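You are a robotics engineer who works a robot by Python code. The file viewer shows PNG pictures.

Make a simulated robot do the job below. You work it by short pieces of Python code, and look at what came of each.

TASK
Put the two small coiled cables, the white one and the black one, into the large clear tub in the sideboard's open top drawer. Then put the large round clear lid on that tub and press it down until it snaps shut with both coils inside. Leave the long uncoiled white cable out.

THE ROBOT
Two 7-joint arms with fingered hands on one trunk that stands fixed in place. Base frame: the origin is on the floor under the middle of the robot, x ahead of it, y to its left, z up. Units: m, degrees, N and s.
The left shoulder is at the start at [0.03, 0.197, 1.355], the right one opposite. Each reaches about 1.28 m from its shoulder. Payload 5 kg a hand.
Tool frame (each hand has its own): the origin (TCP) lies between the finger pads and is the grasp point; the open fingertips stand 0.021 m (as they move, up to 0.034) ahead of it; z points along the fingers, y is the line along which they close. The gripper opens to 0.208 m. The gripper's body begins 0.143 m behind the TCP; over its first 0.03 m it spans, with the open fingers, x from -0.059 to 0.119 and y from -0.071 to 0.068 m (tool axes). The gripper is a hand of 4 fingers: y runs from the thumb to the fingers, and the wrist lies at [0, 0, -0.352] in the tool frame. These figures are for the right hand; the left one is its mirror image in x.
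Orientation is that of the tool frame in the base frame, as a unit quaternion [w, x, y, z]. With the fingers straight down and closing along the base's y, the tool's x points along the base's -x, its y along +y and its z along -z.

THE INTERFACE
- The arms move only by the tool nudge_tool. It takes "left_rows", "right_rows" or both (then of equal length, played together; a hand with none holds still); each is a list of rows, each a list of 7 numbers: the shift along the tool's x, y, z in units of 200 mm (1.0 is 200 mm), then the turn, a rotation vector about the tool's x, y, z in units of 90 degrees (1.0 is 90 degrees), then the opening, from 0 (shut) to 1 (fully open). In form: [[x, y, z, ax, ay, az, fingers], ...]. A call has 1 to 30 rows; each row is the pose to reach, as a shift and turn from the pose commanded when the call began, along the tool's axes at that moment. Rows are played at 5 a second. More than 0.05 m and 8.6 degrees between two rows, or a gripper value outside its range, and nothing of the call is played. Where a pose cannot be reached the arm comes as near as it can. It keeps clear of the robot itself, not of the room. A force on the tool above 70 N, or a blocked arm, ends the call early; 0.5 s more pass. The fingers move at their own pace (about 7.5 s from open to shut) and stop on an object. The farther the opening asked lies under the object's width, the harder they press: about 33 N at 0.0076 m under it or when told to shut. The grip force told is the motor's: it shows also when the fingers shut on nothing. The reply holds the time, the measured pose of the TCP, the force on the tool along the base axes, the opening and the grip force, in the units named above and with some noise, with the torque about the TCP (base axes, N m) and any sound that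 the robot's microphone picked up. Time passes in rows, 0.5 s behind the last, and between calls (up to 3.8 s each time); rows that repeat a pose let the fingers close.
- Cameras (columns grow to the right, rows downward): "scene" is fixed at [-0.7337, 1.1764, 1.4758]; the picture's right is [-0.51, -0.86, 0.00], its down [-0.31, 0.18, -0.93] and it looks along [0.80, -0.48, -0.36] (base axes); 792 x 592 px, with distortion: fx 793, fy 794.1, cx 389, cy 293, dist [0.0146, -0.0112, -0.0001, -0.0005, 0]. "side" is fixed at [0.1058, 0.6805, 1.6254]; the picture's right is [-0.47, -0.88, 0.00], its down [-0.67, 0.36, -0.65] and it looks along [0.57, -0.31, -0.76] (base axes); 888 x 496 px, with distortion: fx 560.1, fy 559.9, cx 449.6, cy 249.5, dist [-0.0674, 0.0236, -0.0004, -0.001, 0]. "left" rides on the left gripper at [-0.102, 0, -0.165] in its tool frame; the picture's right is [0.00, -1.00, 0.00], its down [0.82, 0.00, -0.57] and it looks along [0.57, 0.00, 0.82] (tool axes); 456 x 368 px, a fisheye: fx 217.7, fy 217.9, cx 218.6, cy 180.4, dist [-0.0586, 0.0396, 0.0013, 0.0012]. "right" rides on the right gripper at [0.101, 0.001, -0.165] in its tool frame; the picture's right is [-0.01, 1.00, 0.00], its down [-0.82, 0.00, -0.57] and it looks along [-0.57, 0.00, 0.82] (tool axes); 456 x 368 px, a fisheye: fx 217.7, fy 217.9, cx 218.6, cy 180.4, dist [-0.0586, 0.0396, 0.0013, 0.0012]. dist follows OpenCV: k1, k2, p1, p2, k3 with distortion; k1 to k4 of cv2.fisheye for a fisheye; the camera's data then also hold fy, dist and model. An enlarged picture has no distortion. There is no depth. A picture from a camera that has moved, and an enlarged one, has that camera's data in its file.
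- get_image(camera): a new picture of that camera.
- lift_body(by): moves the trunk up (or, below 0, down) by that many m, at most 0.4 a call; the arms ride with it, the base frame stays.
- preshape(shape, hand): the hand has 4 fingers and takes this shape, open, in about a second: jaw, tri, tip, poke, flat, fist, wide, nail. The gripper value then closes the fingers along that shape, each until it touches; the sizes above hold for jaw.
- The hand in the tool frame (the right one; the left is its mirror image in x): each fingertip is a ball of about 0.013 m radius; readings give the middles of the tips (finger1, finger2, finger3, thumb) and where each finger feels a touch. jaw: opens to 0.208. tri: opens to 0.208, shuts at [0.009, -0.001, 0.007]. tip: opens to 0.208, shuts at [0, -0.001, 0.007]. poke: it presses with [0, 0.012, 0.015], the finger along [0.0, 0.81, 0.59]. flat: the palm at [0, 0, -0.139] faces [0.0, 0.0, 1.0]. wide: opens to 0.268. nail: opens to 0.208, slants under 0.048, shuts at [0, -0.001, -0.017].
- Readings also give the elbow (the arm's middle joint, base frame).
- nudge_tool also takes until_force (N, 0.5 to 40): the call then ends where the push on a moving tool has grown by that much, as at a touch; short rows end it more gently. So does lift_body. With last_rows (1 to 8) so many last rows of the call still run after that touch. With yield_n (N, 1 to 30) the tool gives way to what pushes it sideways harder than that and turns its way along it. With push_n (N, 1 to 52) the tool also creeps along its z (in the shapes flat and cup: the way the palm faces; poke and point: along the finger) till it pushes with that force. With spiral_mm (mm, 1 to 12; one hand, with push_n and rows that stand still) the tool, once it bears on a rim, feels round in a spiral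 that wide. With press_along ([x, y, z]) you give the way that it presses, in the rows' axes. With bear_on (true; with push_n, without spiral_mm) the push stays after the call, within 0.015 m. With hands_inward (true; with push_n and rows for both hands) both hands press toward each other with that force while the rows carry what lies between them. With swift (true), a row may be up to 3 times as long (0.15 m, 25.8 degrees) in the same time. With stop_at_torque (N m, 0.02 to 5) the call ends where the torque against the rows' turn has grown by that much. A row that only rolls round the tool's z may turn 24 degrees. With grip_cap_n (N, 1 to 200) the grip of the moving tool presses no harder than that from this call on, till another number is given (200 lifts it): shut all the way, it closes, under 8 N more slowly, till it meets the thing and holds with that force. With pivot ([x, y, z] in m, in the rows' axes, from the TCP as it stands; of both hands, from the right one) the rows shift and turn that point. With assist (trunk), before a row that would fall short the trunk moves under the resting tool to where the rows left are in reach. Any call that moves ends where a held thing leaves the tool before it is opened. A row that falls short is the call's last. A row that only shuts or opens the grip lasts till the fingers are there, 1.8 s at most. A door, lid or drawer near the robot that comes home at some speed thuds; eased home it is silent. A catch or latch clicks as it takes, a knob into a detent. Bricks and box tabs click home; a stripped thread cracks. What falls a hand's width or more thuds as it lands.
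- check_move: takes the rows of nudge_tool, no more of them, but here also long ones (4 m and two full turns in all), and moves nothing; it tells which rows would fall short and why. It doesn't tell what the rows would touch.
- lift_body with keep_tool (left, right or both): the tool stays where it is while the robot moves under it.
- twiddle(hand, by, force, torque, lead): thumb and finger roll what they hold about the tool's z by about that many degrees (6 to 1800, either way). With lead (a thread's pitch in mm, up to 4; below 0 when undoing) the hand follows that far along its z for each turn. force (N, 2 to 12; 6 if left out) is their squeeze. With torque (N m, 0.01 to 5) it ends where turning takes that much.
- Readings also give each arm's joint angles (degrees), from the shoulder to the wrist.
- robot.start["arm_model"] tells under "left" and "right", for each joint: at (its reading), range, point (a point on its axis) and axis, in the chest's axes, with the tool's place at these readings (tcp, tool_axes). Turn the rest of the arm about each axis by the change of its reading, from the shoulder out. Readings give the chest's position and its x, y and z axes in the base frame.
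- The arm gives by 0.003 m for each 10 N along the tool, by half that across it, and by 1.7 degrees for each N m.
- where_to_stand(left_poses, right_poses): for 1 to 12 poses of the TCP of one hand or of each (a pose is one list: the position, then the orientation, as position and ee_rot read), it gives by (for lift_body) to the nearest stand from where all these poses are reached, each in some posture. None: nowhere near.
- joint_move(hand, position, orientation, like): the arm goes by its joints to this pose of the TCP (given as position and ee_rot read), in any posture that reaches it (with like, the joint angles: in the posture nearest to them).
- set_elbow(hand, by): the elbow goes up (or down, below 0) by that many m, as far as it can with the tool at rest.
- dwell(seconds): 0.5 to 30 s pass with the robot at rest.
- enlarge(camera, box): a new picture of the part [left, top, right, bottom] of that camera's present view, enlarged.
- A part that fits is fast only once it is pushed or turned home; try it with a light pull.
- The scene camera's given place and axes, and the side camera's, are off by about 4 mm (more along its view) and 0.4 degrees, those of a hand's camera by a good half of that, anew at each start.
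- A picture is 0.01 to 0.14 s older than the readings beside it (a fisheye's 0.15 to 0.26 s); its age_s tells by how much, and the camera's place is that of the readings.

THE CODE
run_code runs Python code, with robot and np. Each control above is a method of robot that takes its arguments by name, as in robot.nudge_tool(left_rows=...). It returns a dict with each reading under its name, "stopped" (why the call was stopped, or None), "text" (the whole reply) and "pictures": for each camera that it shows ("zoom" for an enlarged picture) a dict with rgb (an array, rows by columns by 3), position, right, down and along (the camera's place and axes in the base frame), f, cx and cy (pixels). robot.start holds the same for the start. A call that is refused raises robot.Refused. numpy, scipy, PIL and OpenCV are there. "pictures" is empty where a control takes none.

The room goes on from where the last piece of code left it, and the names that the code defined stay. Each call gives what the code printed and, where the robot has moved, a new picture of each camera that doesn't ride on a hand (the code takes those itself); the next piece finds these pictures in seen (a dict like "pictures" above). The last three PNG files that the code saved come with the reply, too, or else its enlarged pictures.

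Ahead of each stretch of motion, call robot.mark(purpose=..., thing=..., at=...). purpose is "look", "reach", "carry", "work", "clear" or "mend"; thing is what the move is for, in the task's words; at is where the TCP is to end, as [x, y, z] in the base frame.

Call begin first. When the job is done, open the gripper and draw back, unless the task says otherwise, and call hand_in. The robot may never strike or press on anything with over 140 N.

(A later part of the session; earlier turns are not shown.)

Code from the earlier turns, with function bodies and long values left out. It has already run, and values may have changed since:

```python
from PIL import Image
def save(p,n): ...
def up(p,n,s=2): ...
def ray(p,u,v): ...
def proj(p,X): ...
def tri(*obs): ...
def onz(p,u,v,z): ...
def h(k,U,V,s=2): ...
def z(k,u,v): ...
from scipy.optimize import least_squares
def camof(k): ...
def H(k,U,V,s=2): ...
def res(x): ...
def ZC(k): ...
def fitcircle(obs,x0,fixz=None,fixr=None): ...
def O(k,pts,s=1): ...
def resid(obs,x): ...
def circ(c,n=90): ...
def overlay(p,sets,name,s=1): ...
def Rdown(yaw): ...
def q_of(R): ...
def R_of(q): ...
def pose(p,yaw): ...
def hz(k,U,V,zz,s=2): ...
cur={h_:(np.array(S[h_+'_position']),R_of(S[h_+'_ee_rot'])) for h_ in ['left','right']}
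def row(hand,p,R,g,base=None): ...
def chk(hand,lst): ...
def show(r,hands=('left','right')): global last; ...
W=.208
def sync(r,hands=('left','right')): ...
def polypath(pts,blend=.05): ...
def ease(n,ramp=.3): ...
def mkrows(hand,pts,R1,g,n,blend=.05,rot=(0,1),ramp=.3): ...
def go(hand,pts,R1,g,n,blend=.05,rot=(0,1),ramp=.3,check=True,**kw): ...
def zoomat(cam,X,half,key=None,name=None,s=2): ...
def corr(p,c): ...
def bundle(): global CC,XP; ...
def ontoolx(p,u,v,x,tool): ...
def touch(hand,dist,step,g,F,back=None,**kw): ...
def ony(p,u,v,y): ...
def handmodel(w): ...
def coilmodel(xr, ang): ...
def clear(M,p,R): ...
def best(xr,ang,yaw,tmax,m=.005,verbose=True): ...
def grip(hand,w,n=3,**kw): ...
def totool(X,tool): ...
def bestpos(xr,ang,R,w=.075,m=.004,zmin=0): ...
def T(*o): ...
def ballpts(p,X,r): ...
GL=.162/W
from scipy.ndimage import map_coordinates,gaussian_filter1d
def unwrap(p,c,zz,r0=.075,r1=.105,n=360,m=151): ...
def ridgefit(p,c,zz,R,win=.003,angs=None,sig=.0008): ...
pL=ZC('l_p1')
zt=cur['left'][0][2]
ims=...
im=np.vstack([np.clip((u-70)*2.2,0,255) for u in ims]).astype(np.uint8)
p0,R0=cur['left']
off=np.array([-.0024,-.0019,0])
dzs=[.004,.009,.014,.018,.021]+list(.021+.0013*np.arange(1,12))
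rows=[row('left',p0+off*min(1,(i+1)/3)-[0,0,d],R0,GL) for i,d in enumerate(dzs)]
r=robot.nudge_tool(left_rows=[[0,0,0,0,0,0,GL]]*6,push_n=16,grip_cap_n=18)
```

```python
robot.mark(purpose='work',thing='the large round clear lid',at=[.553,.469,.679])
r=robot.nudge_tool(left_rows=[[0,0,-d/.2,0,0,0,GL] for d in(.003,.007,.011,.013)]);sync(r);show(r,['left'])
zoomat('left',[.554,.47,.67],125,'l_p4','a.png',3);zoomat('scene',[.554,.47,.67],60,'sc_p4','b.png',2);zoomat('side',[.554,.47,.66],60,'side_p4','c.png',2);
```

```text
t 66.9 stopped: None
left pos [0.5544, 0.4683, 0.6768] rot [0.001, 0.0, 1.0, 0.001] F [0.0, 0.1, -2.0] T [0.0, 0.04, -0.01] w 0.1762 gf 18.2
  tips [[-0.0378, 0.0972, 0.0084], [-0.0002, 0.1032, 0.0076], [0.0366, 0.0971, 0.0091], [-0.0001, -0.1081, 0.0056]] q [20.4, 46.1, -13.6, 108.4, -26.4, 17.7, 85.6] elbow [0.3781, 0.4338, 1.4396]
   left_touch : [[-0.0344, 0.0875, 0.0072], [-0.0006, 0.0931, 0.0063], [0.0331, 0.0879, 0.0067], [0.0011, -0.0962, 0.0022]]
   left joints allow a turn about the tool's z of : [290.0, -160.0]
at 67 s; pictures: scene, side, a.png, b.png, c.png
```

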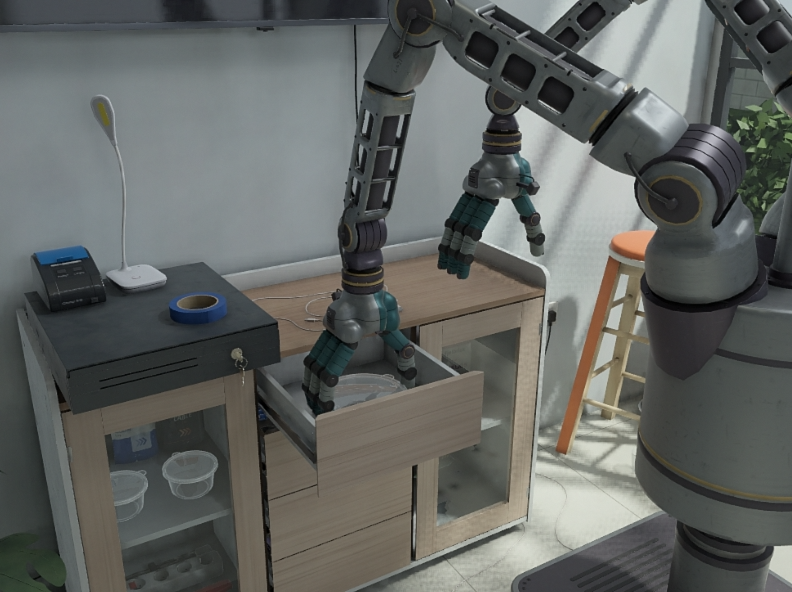

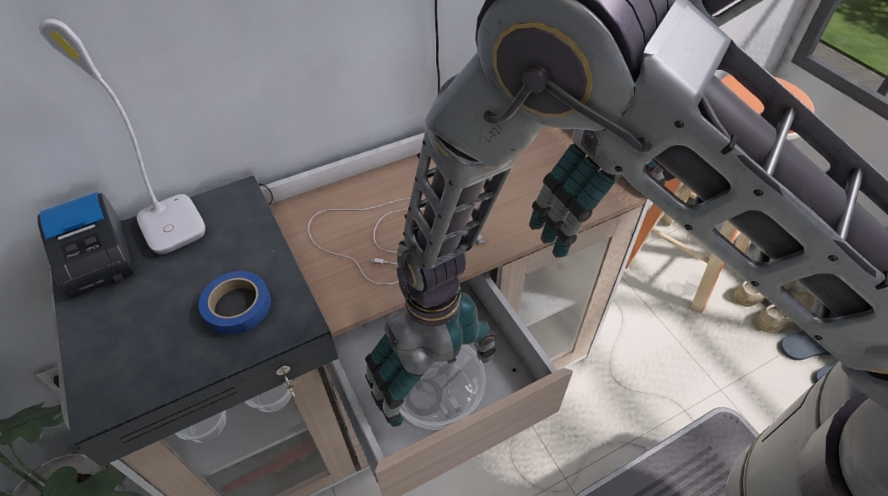

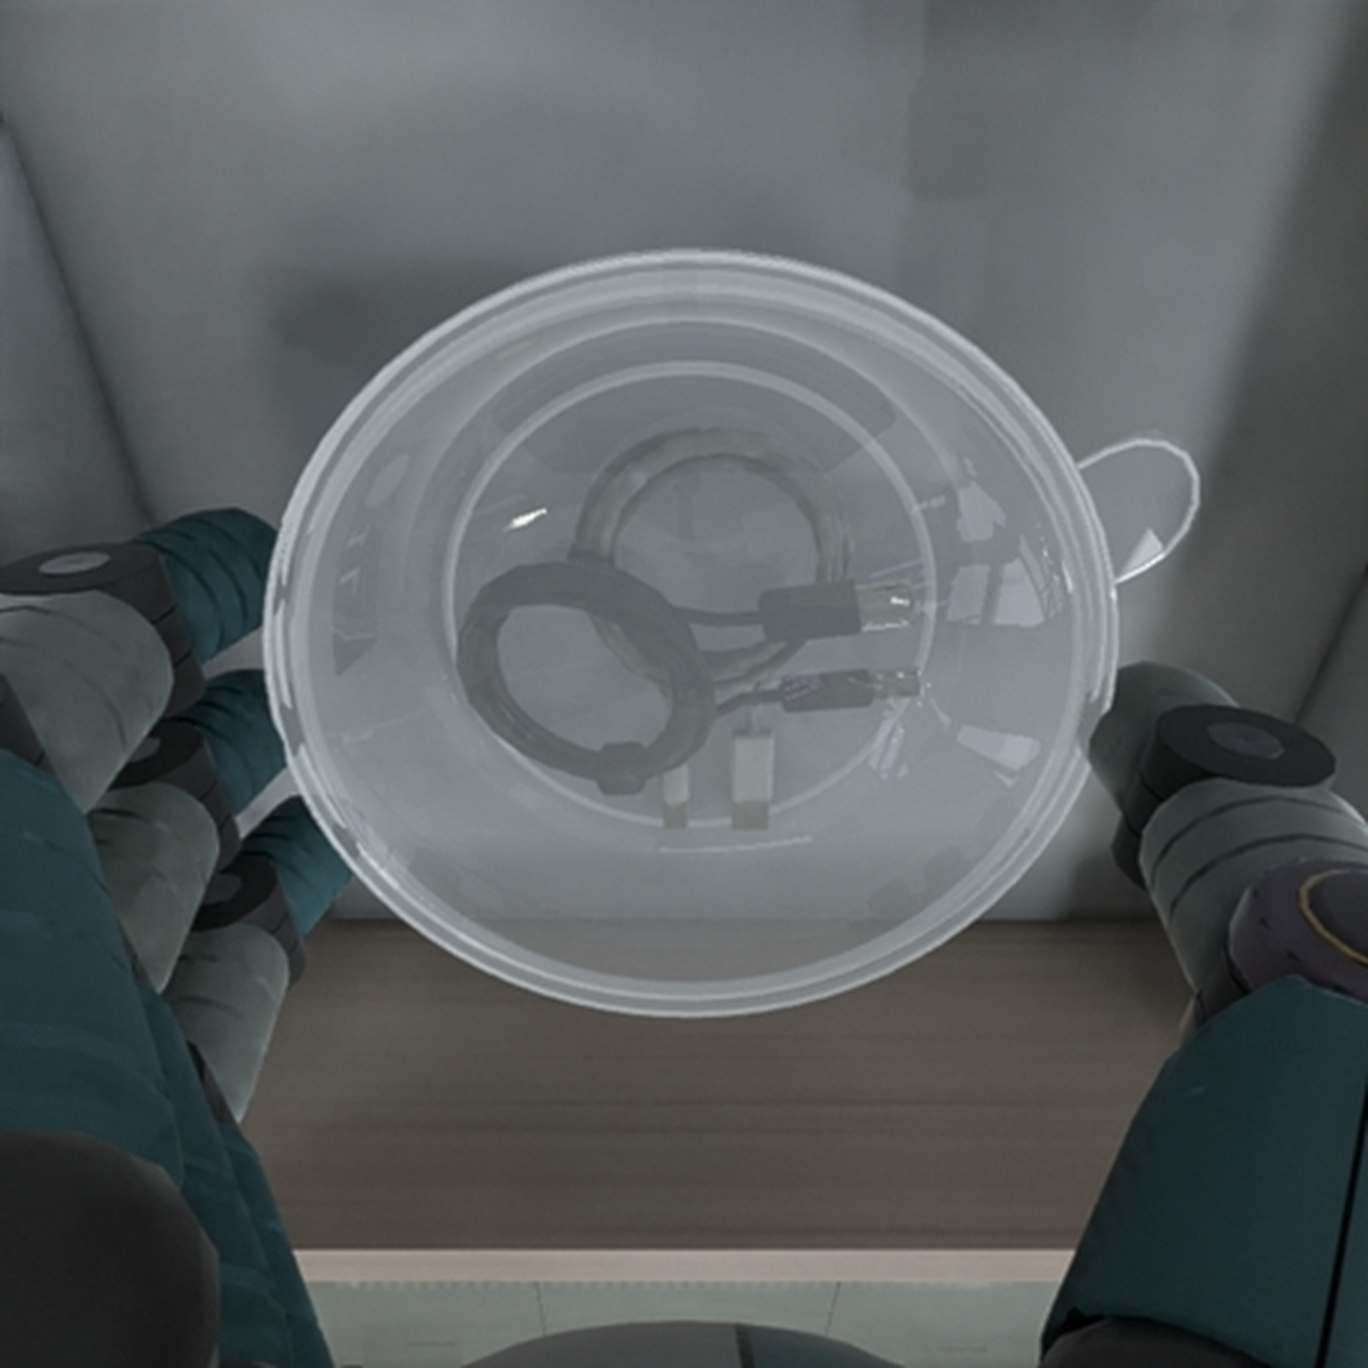

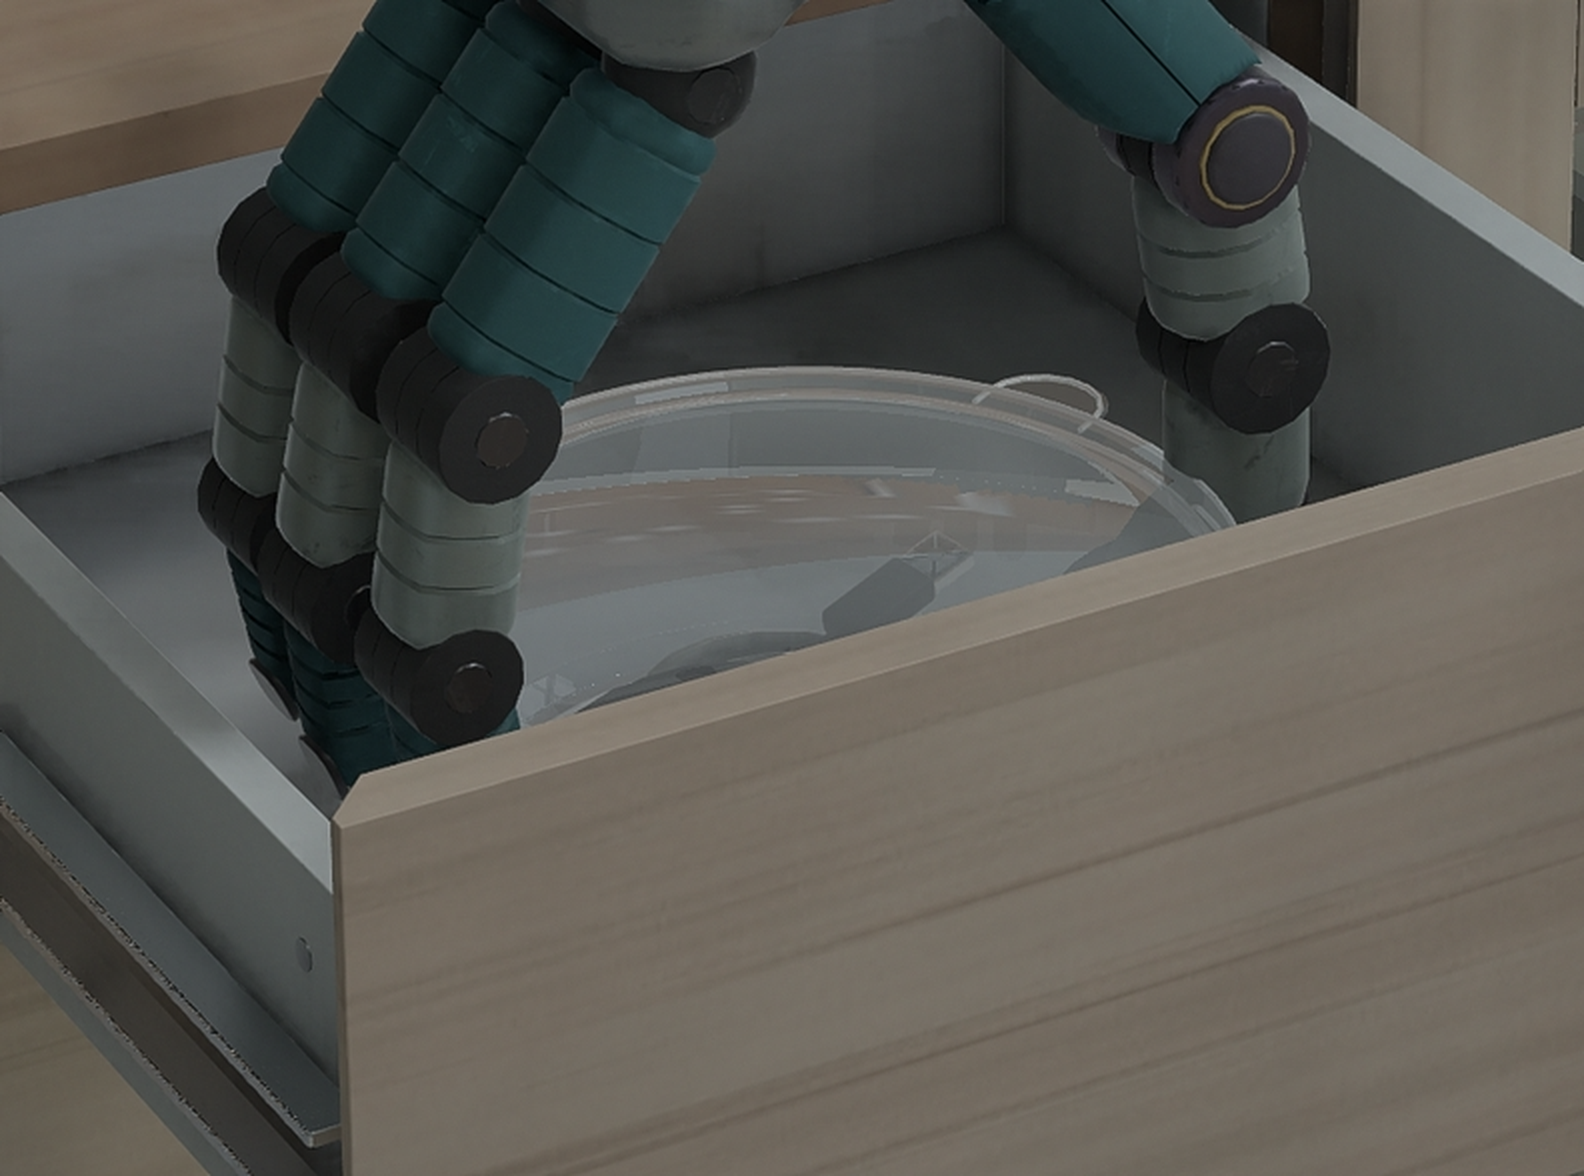

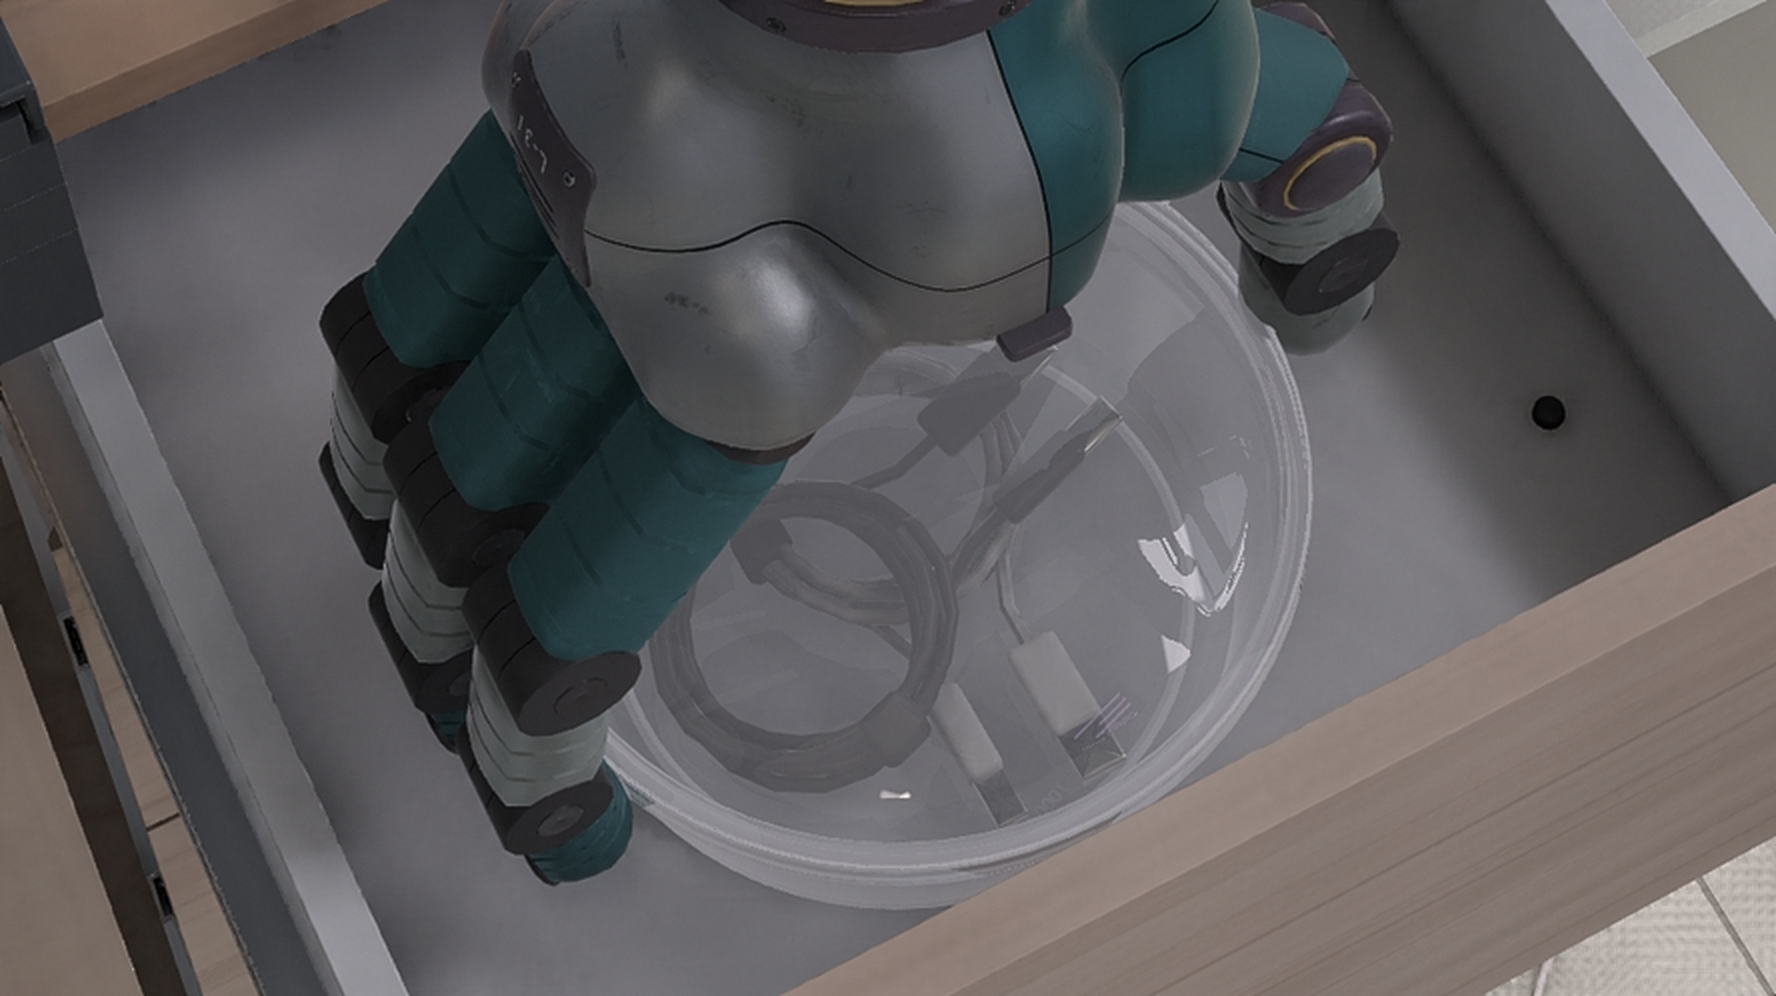

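```python
robot.mark(purpose='work',thing='the large round clear lid',at=[.554,.469,.672])
r=robot.nudge_tool(left_rows=[[0,0,d/.2,0,0,0,GL] for d in(.002,.004,.005)]);sync(r);show(r,['left'])
robot.mark(purpose='clear',thing='the large round clear lid',at=[.554,.469,.92])
r=grip('left',.205,1)
if r.get('left_touch') is None or not any(r['left_touch']):
    p0,R0=cur['left']
    r=go('left',[[p0[0],p0[1],.92]],R0,[.205/W]*5+[1]*6,11,ramp=.45)
zoomat('left',[.554,.47,.67],60,'l_f','a.png',2);zoomat('scene',[.554,.47,.67],60,'sc_f','b.png',1);zoomat('side',[.554,.47,.66],60,'side_f','c.png',1);
```

```text
t 67.7 stopped: None
left pos [0.553, 0.4689, 0.6713] rot [0.0, 0.0, 1.0, 0.001] F [0.7, -1.3, -1.9] T [-0.03, 0.0, 0.02] w 0.1762 gf 17.9
  tips [[-0.0378, 0.0972, 0.0084], [-0.0002, 0.1032, 0.0076], [0.0366, 0.0971, 0.0091], [-0.0001, -0.1081, 0.0056]] q [20.4, 46.6, -13.6, 108.1, -26.4, 17.5, 85.6] elbow [0.3772, 0.4329, 1.4363]
   left_touch : [[-0.0339, 0.0869, 0.0072], [0.0001, 0.0932, 0.006], [0.0326, 0.0873, 0.0072], [0.0008, -0.0959, 0.0014]]
   left joints allow a turn about the tool's z of : [290.0, -160.0]
t 69.0 stopped: None
left pos [0.5543, 0.4692, 0.672] rot [0.0, 0.0, 1.0, 0.001] F [-0.1, -0.9, 0.2] T [-0.02, 0.0, -0.02] w 0.2051 gf 0.0
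  tips [[-0.0374, 0.1152, 0.0089], [0.0004, 0.1162, 0.0086], [0.0373, 0.1154, 0.0093], [0.0003, -0.1175, 0.0061]] q [20.4, 46.5, -13.7, 108.1, -26.4, 17.5, 85.6] elbow [0.3768, 0.4319, 1.4372]
   left_mean force : [0.16, 0.23, -0.68]
   right_mean force : [0.17, 0.07, -0.12]
   left joints allow a turn about the tool's z of : [290.0, -160.0]
t 71.7 stopped: None
left pos [0.5529, 0.4699, 0.9194] rot [0.001, 0.0, 1.0, 0.001] F [-0.6, 0.6, 0.3] T [0.03, 0.01, 0.02] w 0.2078 gf 0.1
  tips [[-0.0367, 0.1171, 0.0093], [0.0, 0.1166, 0.0089], [0.037, 0.117, 0.0096], [-0.0001, -0.12, 0.006]] q [14.8, 21.7, -10.9, 112.0, -22.6, 39.8, 81.9] elbow [0.2378, 0.4039, 1.5848]
   left joints allow a turn about the tool's z of : [280.0, -160.0]
at 72 s; pictures: scene, side, a.png, b.png, c.png
```

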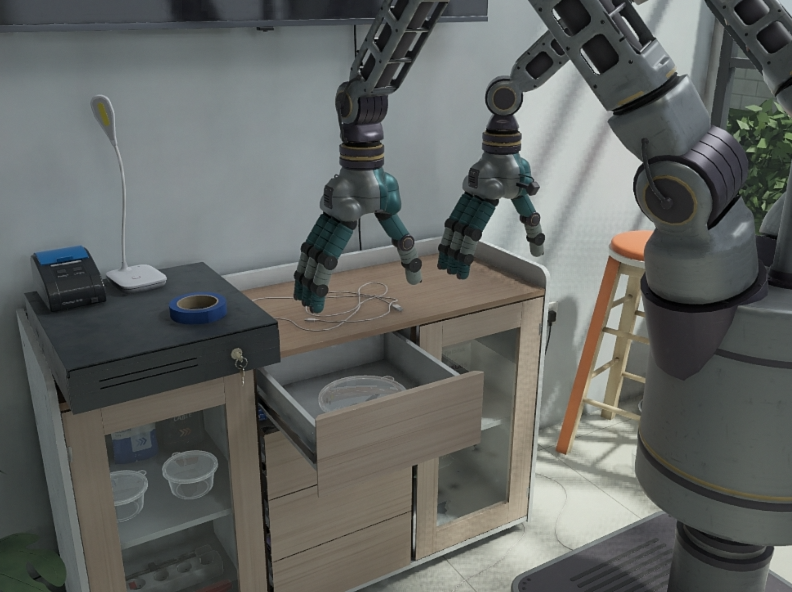

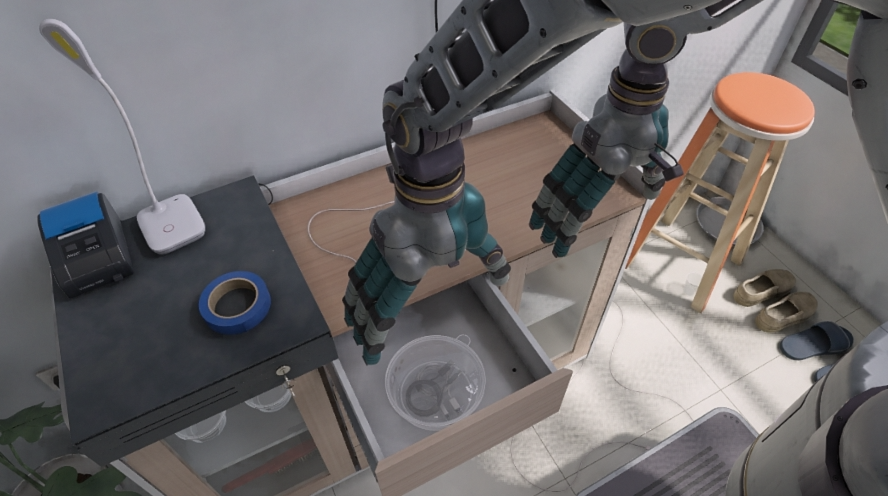

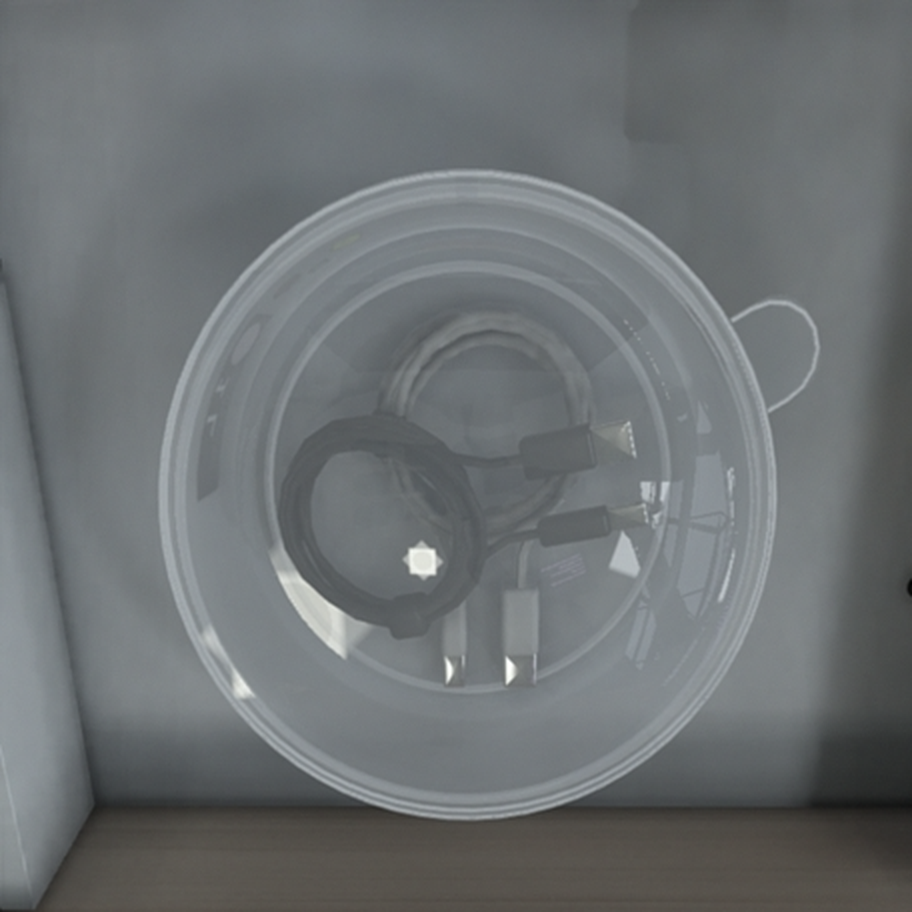

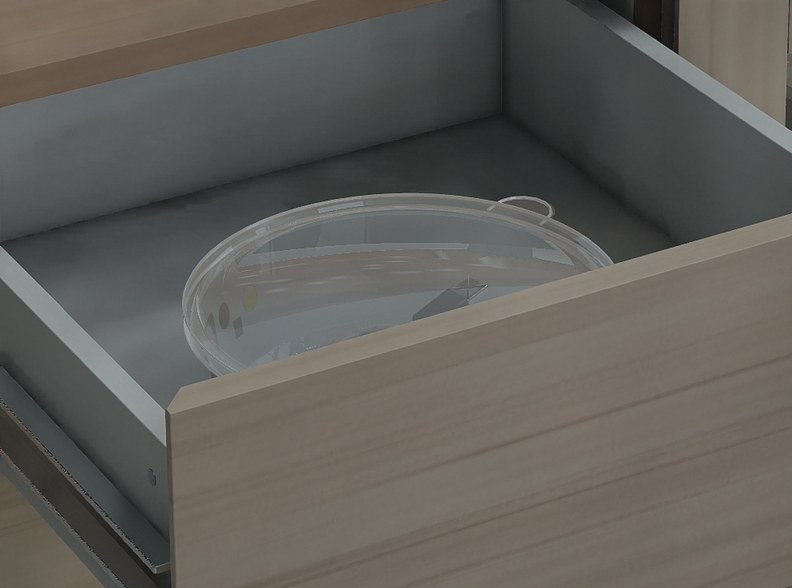

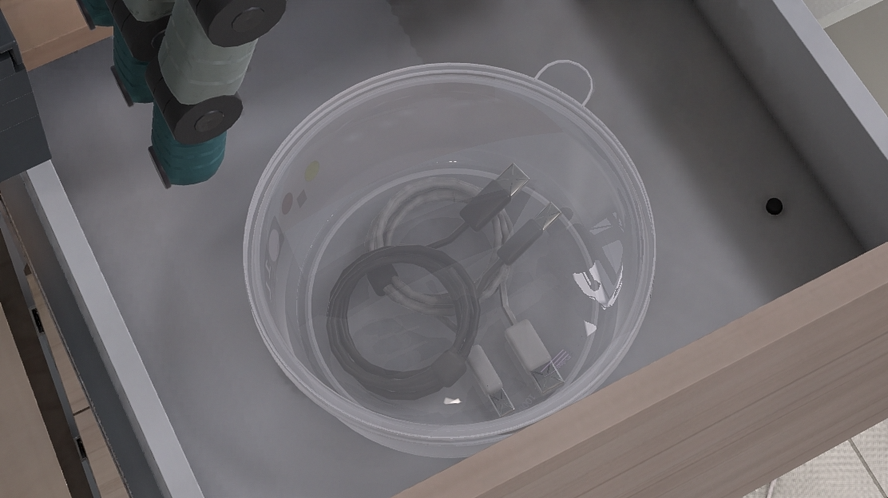

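```python
ob=O('sc_f',[(400,192.5),(182,300),(612,263),(300,203),(520,207)])+O('side_f',[(450,62.5),(243,250),(656,245),(450,436)])+O('l_f',[(467,169),(158,495),(777,495),(467,821)],2)
x,e=fitcircle(ob,[.554,.469,.67,.0945]);print('lid top',x,e,np.array(resid(ob,x)))
print('tub foot',ridgefit(ZC('l_f'),[.554,.469],.612,.0685),ridgefit(ZC('side_f'),[.554,.469],.612,.0685))
```

```text
lid top [0.5526 0.4684 0.6718 0.0939] 0.00104 [-1.   0.7 -1.   1.9 -0.9 -0.1  0.3  0.2 -1.  -0.4 -1.4  1.4  1.5]
tub foot (array([0.5512, 0.4662]), np.float64(0.0683), 0.00021) (array([0.5523, 0.4678]), np.float64(0.0685), 0.00022)
at 72 s; pictures: none, as the robot has not moved
```

Request:
hand_in()

```text
Handed in.
```

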